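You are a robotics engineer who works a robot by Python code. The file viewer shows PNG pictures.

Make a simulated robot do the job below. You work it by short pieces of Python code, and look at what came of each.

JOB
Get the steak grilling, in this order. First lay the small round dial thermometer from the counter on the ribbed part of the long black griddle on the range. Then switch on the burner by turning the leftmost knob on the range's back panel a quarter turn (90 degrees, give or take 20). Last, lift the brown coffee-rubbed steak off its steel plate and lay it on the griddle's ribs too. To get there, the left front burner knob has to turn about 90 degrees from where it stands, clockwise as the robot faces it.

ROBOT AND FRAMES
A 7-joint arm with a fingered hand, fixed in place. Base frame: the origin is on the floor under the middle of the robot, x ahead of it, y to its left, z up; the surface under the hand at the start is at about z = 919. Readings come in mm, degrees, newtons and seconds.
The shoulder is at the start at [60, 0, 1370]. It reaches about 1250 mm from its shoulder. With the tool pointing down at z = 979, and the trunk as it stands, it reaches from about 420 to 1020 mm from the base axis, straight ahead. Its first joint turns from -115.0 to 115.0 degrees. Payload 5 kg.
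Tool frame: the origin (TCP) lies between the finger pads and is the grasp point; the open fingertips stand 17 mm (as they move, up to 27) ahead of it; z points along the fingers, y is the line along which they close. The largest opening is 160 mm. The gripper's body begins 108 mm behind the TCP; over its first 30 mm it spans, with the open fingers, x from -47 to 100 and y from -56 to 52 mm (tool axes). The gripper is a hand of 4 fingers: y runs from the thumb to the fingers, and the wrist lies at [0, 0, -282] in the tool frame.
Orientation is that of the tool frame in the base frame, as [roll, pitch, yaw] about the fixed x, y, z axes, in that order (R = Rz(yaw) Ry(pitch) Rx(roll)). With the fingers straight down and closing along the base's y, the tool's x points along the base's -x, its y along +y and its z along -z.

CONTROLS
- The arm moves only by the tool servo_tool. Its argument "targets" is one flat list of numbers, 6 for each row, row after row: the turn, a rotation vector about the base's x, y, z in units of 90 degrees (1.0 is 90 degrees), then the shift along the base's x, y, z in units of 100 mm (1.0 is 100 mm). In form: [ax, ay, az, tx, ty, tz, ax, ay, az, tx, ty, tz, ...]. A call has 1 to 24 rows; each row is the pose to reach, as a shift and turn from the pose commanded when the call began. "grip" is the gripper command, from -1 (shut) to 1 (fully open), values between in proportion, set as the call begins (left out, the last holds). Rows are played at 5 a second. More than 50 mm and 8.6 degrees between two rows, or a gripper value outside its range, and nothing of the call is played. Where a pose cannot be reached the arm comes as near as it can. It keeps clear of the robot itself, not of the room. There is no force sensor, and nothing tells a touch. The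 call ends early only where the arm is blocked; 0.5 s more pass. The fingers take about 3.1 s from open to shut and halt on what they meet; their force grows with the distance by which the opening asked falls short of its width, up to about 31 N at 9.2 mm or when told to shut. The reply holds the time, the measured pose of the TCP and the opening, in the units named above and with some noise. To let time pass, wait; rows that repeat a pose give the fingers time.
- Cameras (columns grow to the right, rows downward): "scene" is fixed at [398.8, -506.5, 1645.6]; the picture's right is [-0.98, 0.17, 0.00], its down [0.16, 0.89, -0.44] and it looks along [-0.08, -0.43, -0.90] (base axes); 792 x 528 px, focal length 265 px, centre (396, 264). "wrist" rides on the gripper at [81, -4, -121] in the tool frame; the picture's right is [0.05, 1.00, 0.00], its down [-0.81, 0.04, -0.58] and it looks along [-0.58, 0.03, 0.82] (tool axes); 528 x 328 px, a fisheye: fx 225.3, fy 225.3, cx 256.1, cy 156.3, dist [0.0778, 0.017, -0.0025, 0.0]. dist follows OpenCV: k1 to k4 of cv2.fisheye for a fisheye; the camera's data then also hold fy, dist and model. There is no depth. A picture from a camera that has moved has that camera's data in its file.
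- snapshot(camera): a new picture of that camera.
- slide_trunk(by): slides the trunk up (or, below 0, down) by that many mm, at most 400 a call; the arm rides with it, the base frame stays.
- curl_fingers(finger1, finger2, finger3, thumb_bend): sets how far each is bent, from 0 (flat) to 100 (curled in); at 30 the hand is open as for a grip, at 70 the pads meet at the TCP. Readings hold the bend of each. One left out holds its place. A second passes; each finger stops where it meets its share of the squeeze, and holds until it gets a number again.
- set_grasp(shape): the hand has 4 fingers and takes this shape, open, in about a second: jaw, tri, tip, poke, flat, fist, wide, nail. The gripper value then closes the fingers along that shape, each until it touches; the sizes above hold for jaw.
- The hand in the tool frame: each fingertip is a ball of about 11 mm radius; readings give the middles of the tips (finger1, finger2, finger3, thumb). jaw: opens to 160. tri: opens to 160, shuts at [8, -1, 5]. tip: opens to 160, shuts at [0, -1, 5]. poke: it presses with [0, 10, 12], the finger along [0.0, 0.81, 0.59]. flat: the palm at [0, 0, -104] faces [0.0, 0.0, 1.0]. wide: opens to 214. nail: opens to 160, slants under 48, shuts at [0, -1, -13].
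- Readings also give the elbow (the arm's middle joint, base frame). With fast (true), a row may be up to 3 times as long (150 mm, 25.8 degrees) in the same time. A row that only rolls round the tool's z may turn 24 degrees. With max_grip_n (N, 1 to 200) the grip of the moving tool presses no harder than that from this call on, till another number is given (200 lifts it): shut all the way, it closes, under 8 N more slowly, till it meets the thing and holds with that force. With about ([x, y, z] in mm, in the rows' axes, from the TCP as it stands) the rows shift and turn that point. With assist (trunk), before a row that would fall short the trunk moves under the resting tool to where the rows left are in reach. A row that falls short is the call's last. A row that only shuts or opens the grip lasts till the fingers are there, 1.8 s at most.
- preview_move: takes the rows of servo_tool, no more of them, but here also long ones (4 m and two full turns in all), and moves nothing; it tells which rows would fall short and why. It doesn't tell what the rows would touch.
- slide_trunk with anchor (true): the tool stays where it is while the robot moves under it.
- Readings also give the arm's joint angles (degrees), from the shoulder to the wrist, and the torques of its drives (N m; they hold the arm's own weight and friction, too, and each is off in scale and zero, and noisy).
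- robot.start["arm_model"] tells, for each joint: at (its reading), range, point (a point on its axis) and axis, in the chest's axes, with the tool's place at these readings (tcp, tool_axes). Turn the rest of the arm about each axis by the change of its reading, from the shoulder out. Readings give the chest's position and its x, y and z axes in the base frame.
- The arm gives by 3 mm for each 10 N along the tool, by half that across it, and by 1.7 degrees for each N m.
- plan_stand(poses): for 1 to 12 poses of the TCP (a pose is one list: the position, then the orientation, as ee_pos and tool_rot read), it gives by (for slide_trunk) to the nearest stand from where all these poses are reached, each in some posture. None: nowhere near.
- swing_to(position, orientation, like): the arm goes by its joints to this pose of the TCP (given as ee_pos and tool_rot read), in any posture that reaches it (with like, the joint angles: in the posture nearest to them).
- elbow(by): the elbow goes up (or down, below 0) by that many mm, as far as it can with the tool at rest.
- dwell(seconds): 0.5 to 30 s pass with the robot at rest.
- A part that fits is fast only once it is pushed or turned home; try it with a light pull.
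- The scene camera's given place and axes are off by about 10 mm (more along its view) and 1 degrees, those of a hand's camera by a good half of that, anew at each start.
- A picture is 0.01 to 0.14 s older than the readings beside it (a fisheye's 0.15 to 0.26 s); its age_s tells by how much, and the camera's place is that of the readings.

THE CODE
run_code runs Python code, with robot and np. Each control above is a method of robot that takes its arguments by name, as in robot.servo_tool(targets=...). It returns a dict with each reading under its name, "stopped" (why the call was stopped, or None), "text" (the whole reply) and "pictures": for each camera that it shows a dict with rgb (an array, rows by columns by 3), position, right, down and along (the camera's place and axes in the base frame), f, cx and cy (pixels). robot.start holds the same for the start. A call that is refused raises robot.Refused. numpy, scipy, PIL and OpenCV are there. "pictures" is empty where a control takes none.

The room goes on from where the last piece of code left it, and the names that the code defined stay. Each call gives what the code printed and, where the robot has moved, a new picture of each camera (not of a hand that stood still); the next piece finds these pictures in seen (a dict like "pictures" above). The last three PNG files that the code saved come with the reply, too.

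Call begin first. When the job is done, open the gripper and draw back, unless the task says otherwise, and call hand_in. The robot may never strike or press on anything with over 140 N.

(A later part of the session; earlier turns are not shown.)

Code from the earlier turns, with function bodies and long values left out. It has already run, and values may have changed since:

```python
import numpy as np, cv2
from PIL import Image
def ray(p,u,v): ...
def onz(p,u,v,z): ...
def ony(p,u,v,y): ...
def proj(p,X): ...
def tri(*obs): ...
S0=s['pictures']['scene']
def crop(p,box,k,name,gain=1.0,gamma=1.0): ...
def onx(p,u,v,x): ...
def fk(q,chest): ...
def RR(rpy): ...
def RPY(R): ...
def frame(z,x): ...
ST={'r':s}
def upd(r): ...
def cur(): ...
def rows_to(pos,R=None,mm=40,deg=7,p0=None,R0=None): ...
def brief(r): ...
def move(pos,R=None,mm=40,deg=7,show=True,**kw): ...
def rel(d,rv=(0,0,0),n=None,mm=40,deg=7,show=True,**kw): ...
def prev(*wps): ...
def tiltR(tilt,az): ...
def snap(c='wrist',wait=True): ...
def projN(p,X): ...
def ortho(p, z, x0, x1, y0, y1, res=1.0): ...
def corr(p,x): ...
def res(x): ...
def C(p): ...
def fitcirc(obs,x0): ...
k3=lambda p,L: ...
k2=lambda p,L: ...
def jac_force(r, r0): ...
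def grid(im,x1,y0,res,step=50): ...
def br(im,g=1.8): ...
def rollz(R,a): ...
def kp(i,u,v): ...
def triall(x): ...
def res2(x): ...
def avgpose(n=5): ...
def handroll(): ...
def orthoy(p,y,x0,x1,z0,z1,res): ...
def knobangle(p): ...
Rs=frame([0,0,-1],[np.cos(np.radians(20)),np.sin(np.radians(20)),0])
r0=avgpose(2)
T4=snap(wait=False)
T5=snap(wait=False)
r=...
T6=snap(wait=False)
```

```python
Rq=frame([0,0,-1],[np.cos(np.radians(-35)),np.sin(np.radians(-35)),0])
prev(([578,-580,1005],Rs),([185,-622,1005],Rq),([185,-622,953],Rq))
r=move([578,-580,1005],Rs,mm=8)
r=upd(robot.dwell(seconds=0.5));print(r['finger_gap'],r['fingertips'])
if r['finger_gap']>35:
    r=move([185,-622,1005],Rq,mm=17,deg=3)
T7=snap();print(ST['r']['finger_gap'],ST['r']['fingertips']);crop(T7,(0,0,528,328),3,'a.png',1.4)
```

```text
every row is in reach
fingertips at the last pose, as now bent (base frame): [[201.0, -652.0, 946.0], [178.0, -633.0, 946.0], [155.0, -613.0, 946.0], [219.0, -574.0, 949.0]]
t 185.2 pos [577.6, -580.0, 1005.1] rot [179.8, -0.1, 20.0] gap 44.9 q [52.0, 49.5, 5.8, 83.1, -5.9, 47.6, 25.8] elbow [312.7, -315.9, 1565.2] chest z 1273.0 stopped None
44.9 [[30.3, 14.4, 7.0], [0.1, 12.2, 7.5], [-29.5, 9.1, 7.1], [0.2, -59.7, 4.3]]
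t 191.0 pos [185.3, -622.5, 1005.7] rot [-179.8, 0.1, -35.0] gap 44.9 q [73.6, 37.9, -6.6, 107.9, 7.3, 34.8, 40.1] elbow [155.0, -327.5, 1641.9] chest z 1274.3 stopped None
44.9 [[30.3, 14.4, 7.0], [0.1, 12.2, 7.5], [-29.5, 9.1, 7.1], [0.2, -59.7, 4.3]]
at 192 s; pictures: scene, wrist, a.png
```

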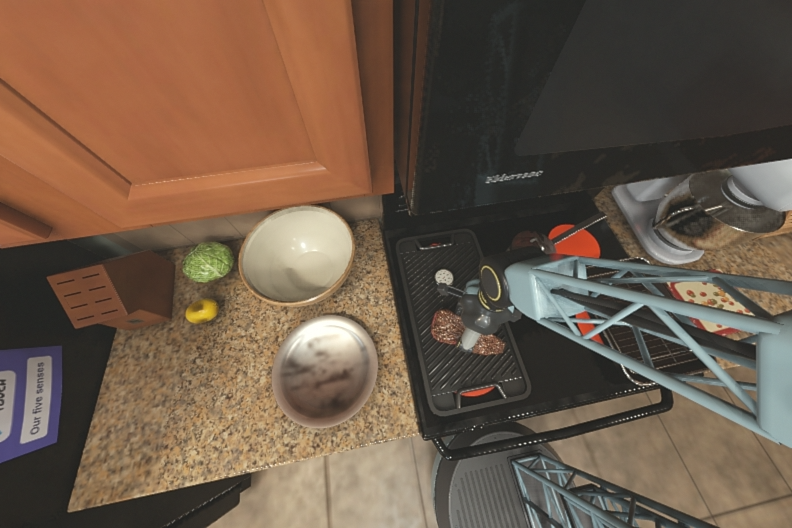

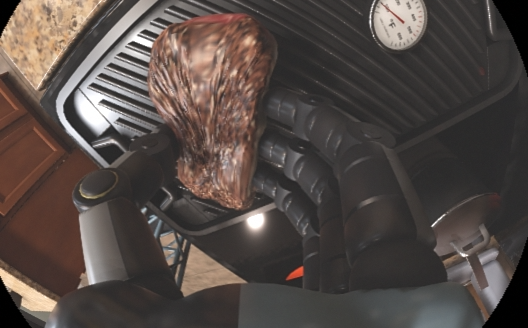

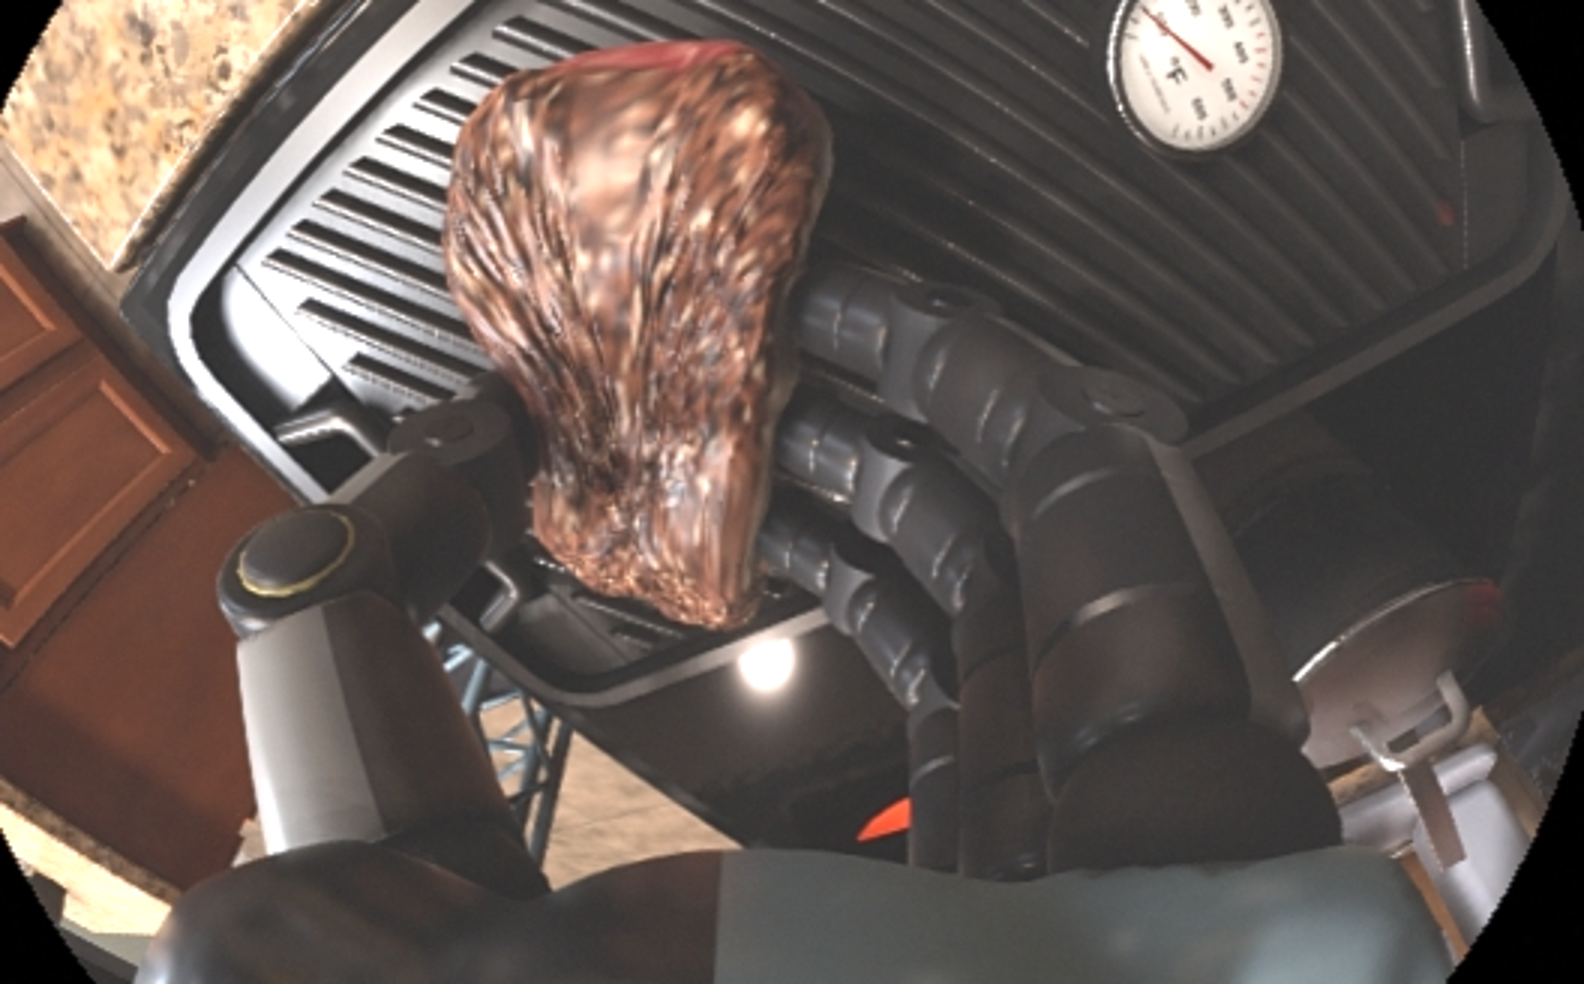

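```python
move([174,-614,998],Rq,mm=6,show=False)
r0=avgpose(2)
move([186,-623,963],Rq,mm=4)
r=upd(robot.dwell(seconds=0.5));print(r['ee_pos'],jac_force(r,r0))
for i in range(7):
    rel([0,0,-2],show=False);r=upd(robot.dwell(seconds=0.5));f=jac_force(r,r0)
    print(r['ee_pos'],r['finger_gap'],f)
    if f[2]>3.2 or r['ee_pos'][2]<955.5: break
T8=snap(wait=False);crop(T8,(0,0,528,328),3,'a.png',1.4)
```

```text
t 195.9 pos [184.5, -623.4, 962.6] rot [-179.7, -0.2, -34.8] gap 44.9 q [74.0, 41.6, -6.0, 107.9, 8.3, 30.8, 39.2] elbow [154.2, -350.6, 1617.3] chest z 1274.3 stopped None
[184.5, -623.5, 962.7] [ 0.2 -1.6 -2.3]
[185.3, -624.0, 962.5] 44.9 [-0.  -2.1 -2.4]
[186.4, -623.6, 960.1] 44.9 [ 0.1 -2.1 -2. ]
[187.5, -624.2, 958.7] 44.9 [ 0.6 -1.9 -1. ]
[185.3, -622.5, 956.6] 44.9 [ 1.1 -1.6  0.2]
[184.9, -623.9, 953.8] 44.9 [ 1.1 -1.4  1.5]
at 202 s; pictures: scene, wrist, a.png
```

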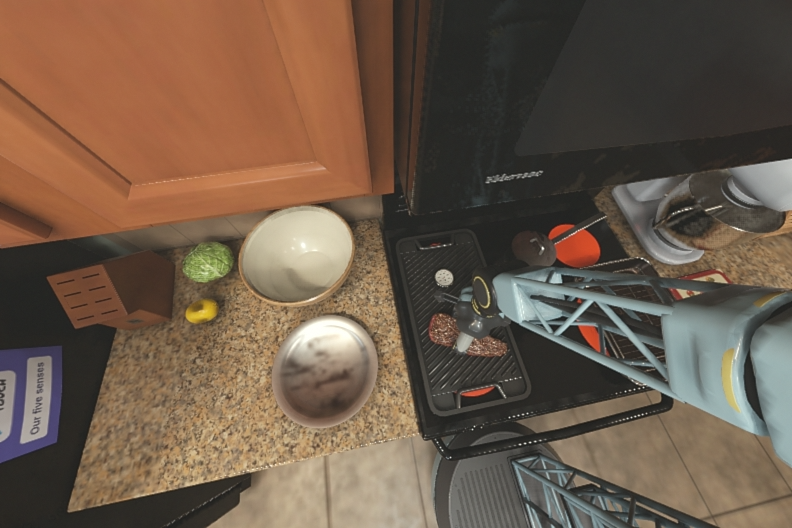

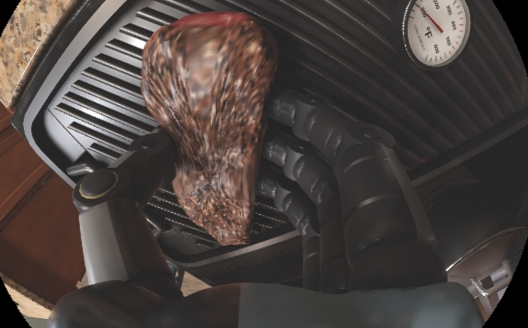

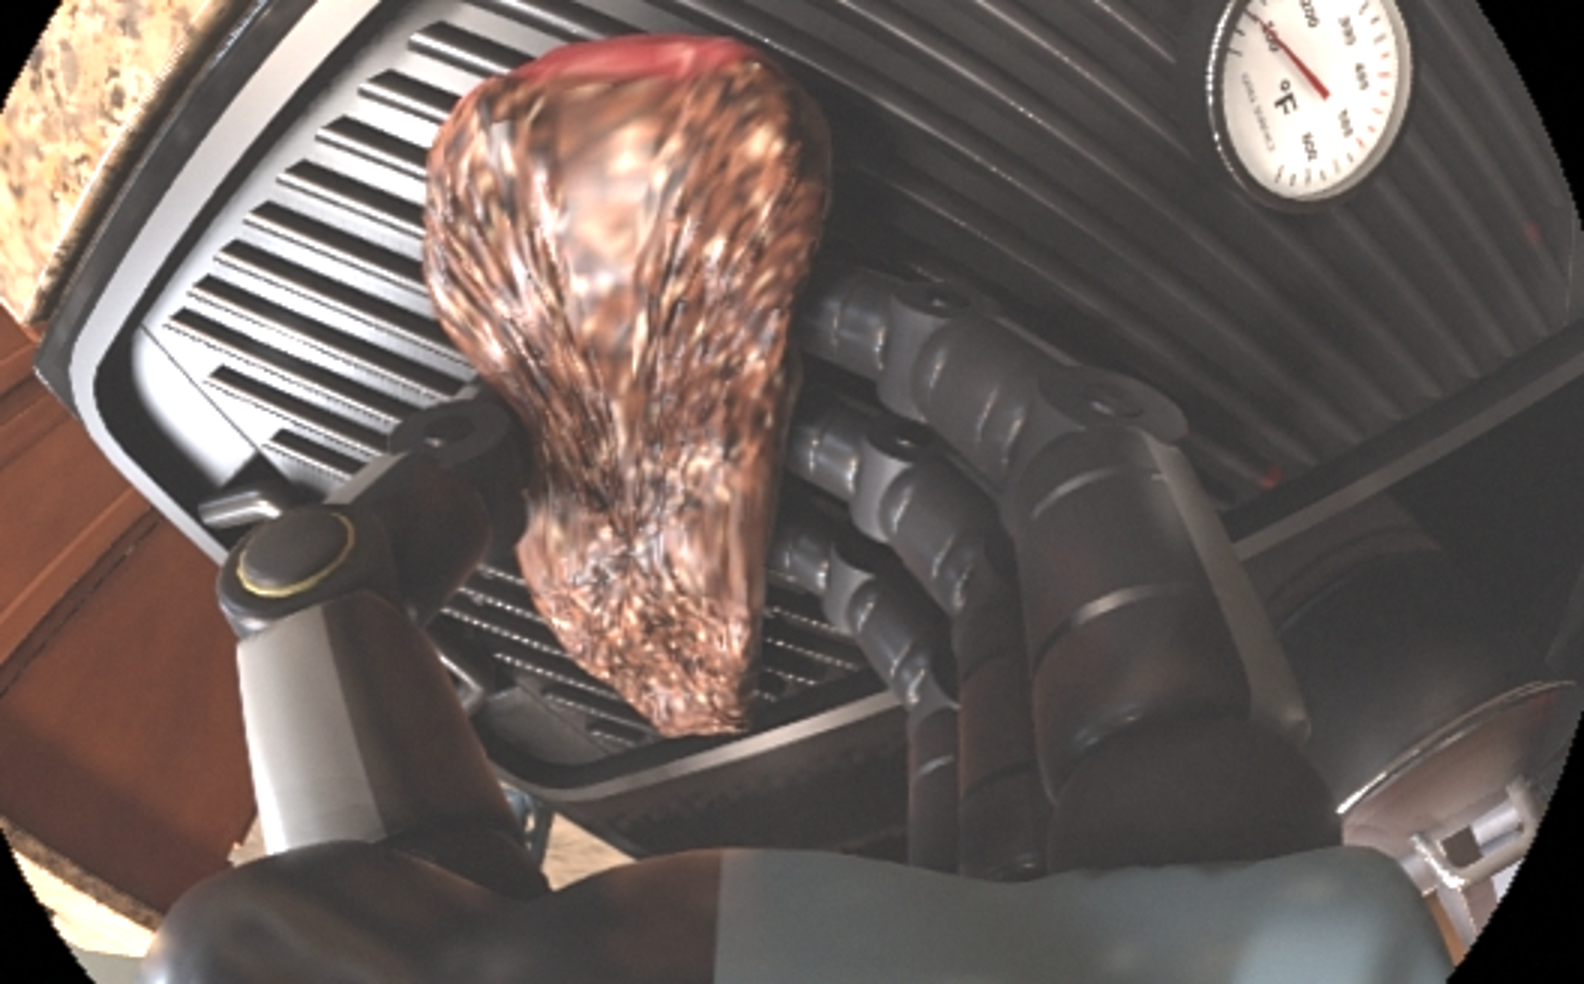

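```python
rel([0,0,2],show=False)
r=rel([0,0,0],n=12,grip=0.8)
r=upd(robot.dwell(seconds=0.7));print(r['finger_gap'],r['fingertips'])
r=rel([0,0,35],n=7)
T9=snap()
r=rel([0,30,60],n=5)
T10=snap();crop(T10,(0,0,528,328),3,'a.png',1.4)
Image.fromarray(grid(br(ortho(C(T10),942,30,370,-870,-410,0.5)[0],1.5),370,-870,0.5)).save('b.png')
```

```text
t 205.7 pos [184.9, -623.7, 954.7] rot [-179.7, -0.3, -35.0] gap 144.3 q [74.2, 42.5, -5.9, 107.7, 8.6, 30.2, 38.9] elbow [158.0, -356.7, 1613.6] chest z 1274.3 stopped None
144.3 [[30.1, 82.0, 5.8], [0.0, 82.6, 5.5], [-30.3, 82.4, 5.8], [-0.2, -84.8, 5.1]]
t 208.2 pos [186.1, -622.1, 990.9] rot [-179.7, -0.3, -35.0] gap 144.3 q [73.6, 39.2, -6.7, 108.1, 8.4, 33.2, 39.1] elbow [155.9, -336.8, 1634.3] chest z 1274.3 stopped None
t 210.2 pos [185.5, -593.5, 1051.0] rot [-179.7, -0.3, -35.0] gap 144.3 q [71.7, 31.7, -8.1, 112.1, 7.7, 36.6, 40.0] elbow [147.7, -285.3, 1676.9] chest z 1274.3 stopped None
at 211 s; pictures: scene, wrist, a.png, b.png
```

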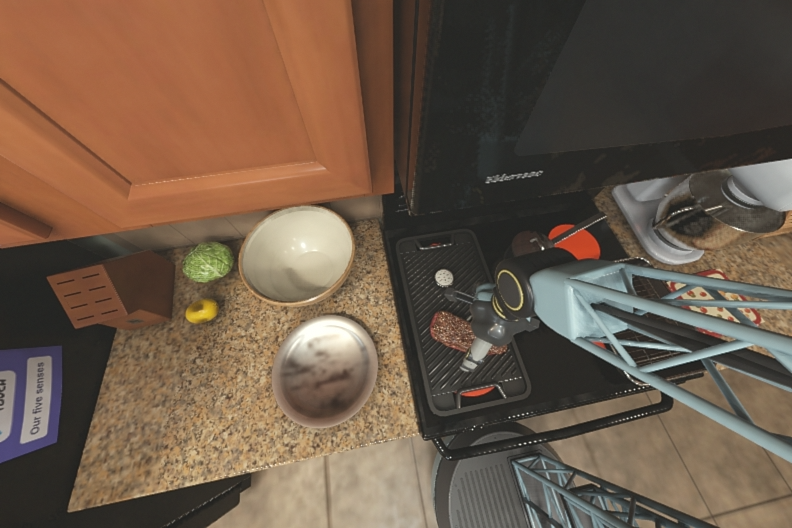

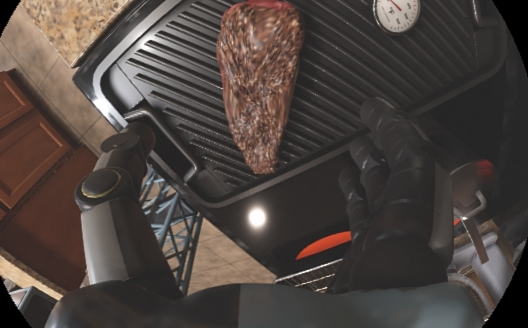

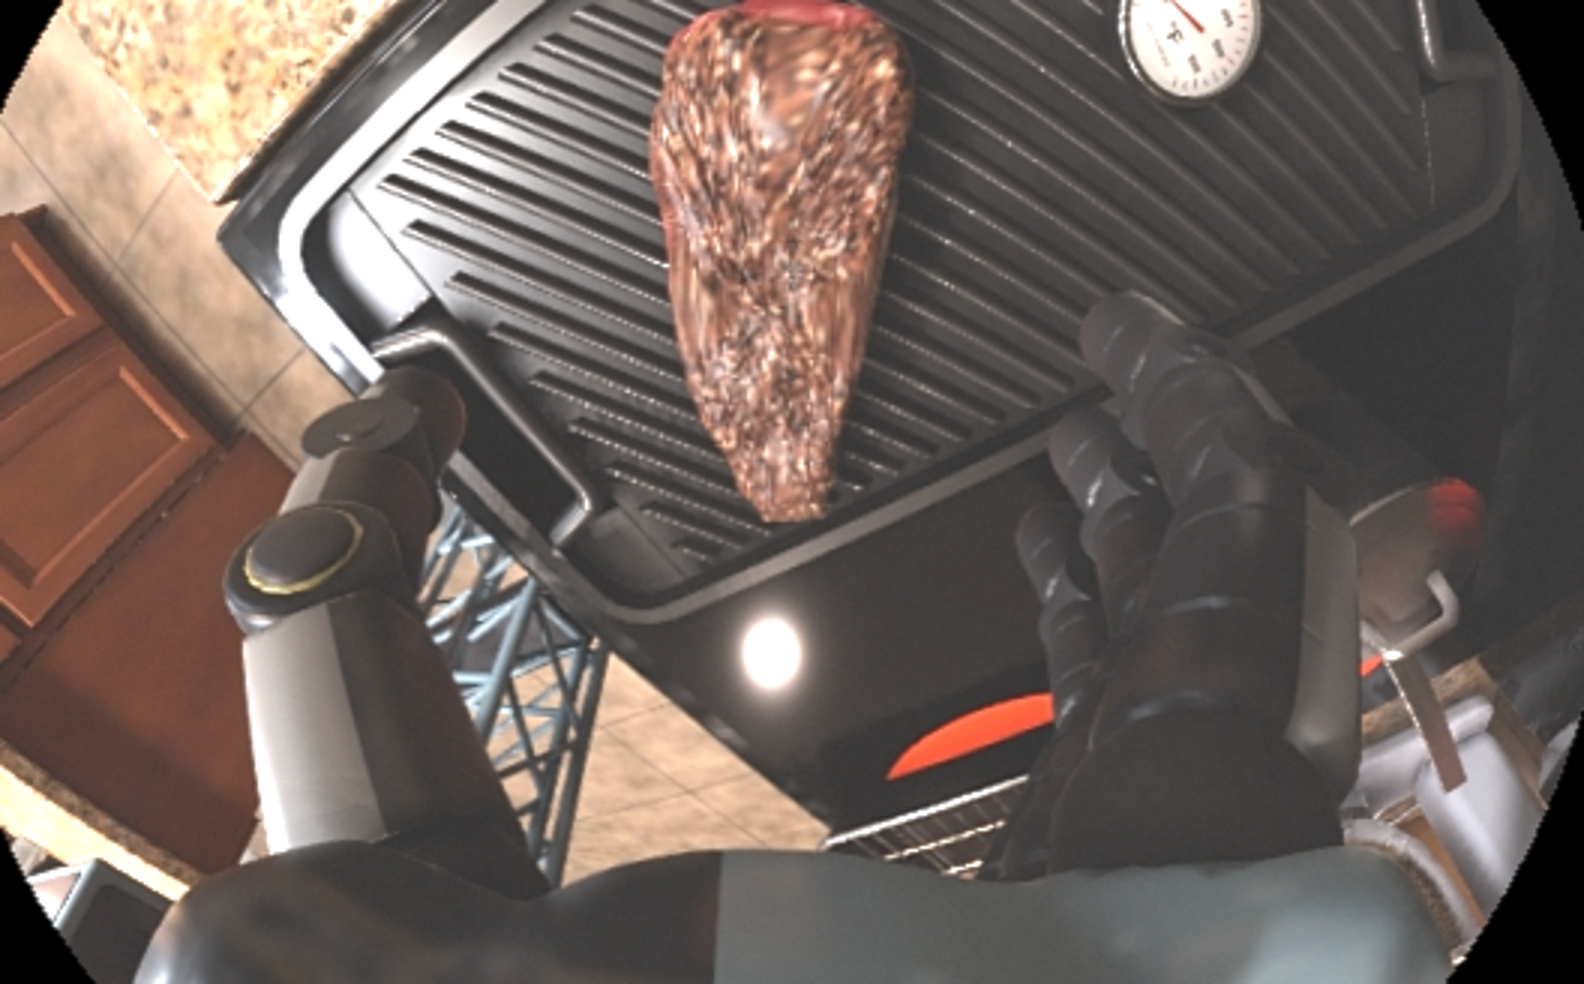

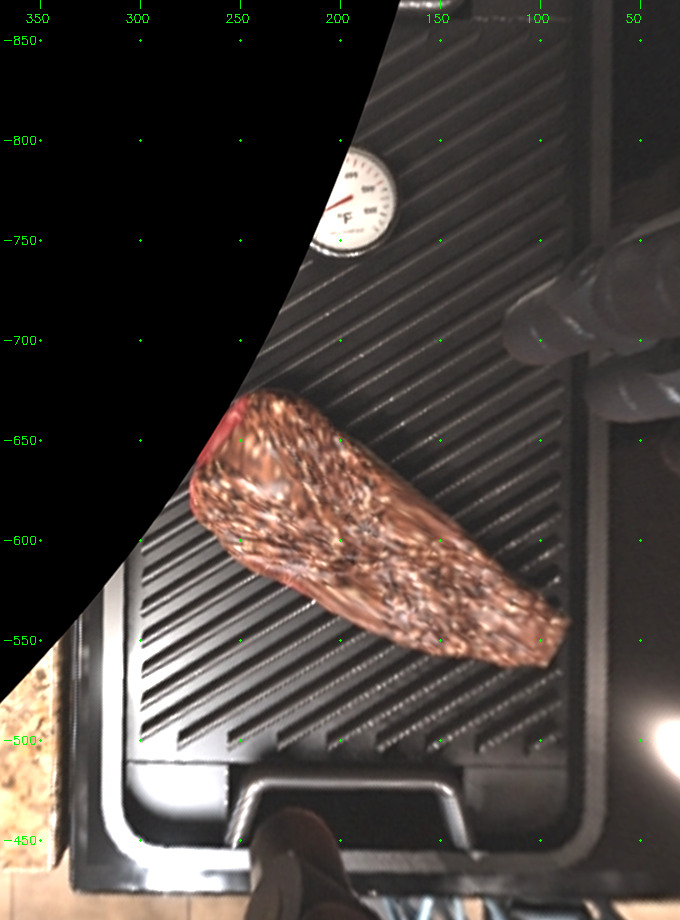

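```python
move([220,-640,1140],tiltR(70,-88),mm=30,deg=6,grip=1)
E1=snap();crop(E1,(0,0,528,328),3,'a.png',1.9,0.9)
move([20,-440,1230],tiltR(15,-100),mm=35,deg=6)
upd(robot.dwell(seconds=2))
E2=snap('scene')
a=S0['rgb'][170:450,30:780];b=E2['rgb'][170:450,30:780]
Image.fromarray(np.vstack([a,b])).resize((1500,1120),Image.BICUBIC).save('b.png')
Image.fromarray(br(orthoy(C(E1),-928.4,140,350,1050,1170,0.2),2.5)).save('c.png')
```

```text
t 214.2 pos [219.8, -640.5, 1138.6] rot [179.1, -69.7, -87.3] gap 160.0 q [90.8, 33.0, 25.2, 140.5, 24.3, -66.3, 72.6] elbow [76.0, -303.8, 1672.3] chest z 1274.6 stopped None
t 219.7 pos [19.3, -440.1, 1232.2] rot [-179.8, -15.2, -100.1] gap 160.0 q [40.2, -9.2, -50.1, 137.1, 163.4, -34.8, -68.3] elbow [-1.5, 9.4, 1772.7] chest z 1275.2 stopped None
at 222 s; pictures: scene, wrist, a.png, b.png, c.png
```

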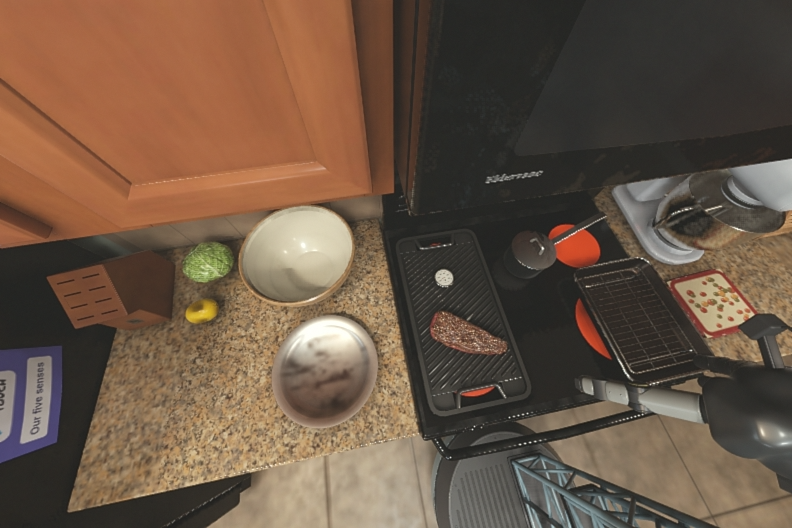

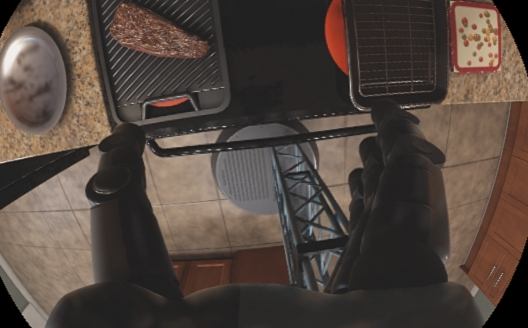

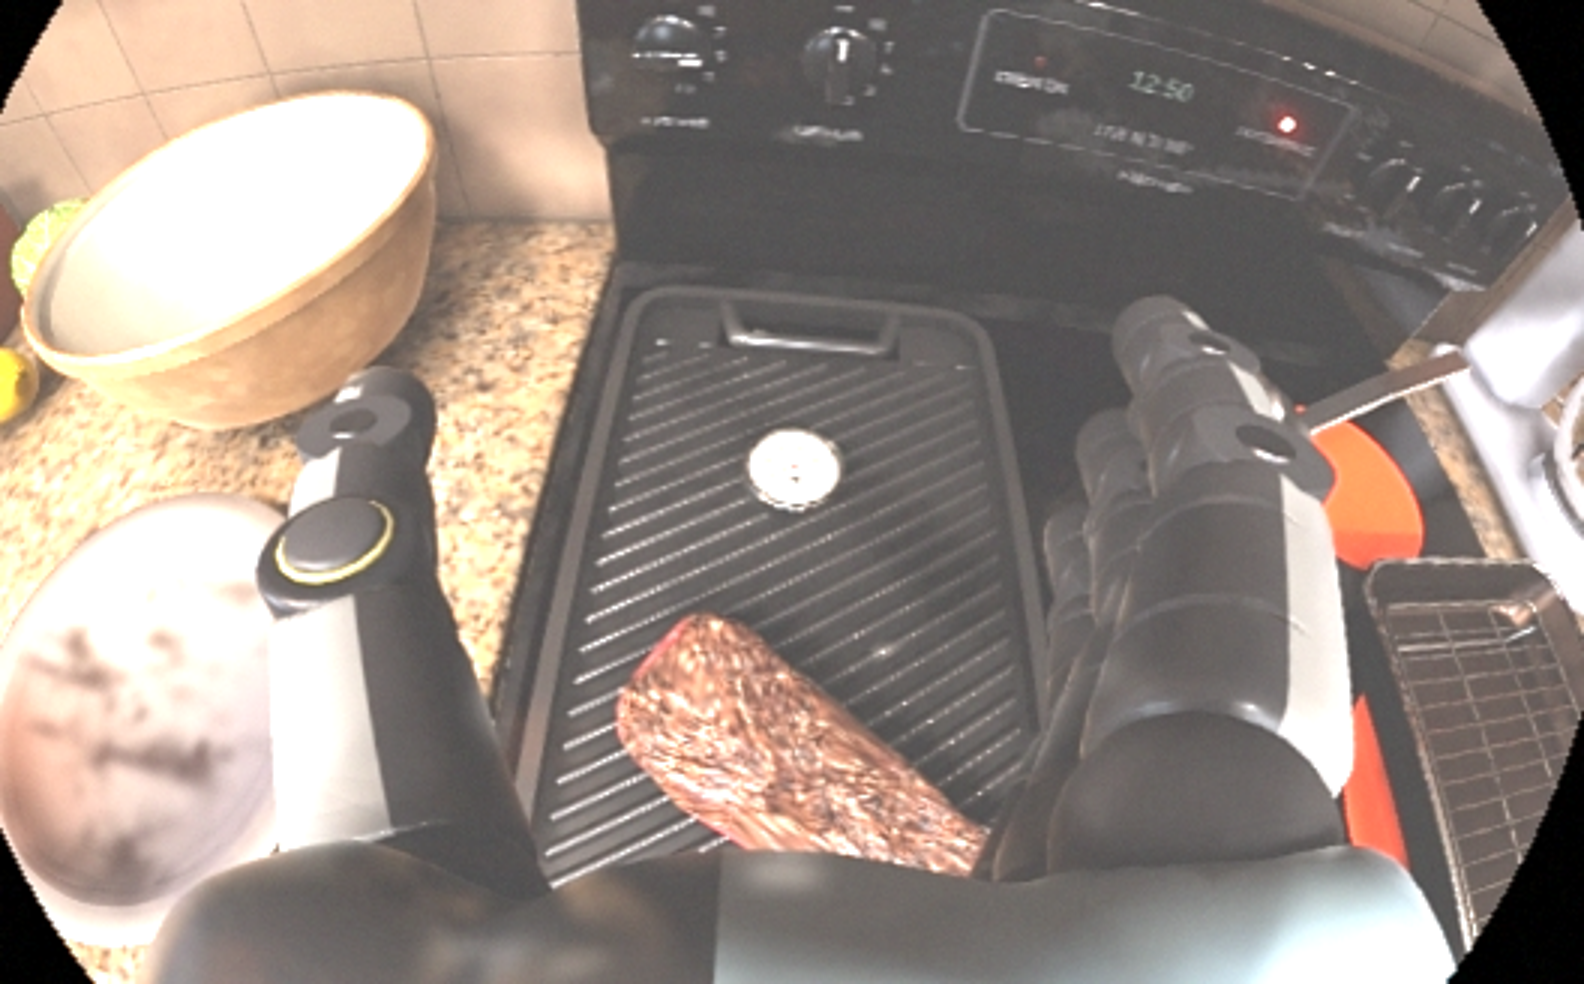

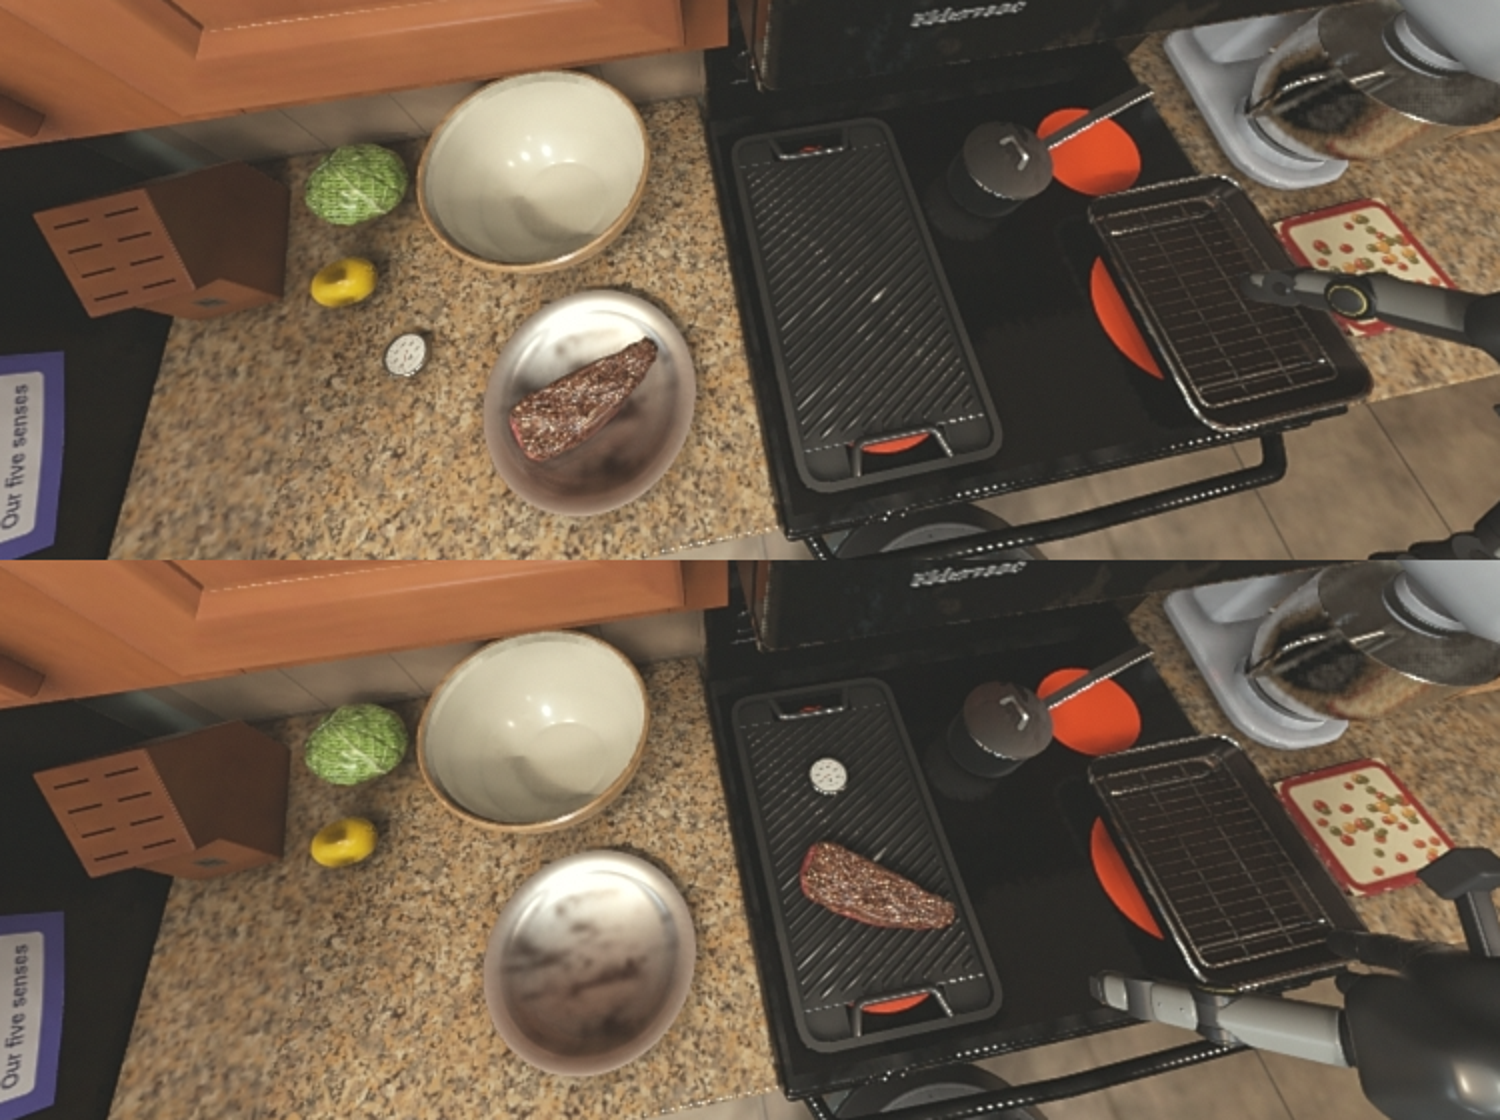

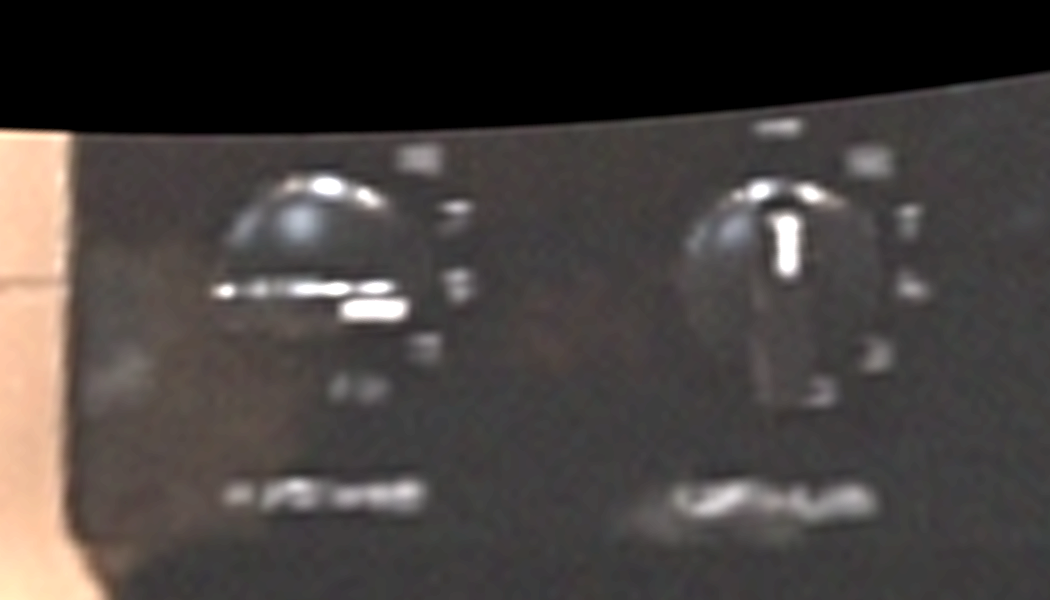

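Request:
hand_in()

```text
Handed in.
```

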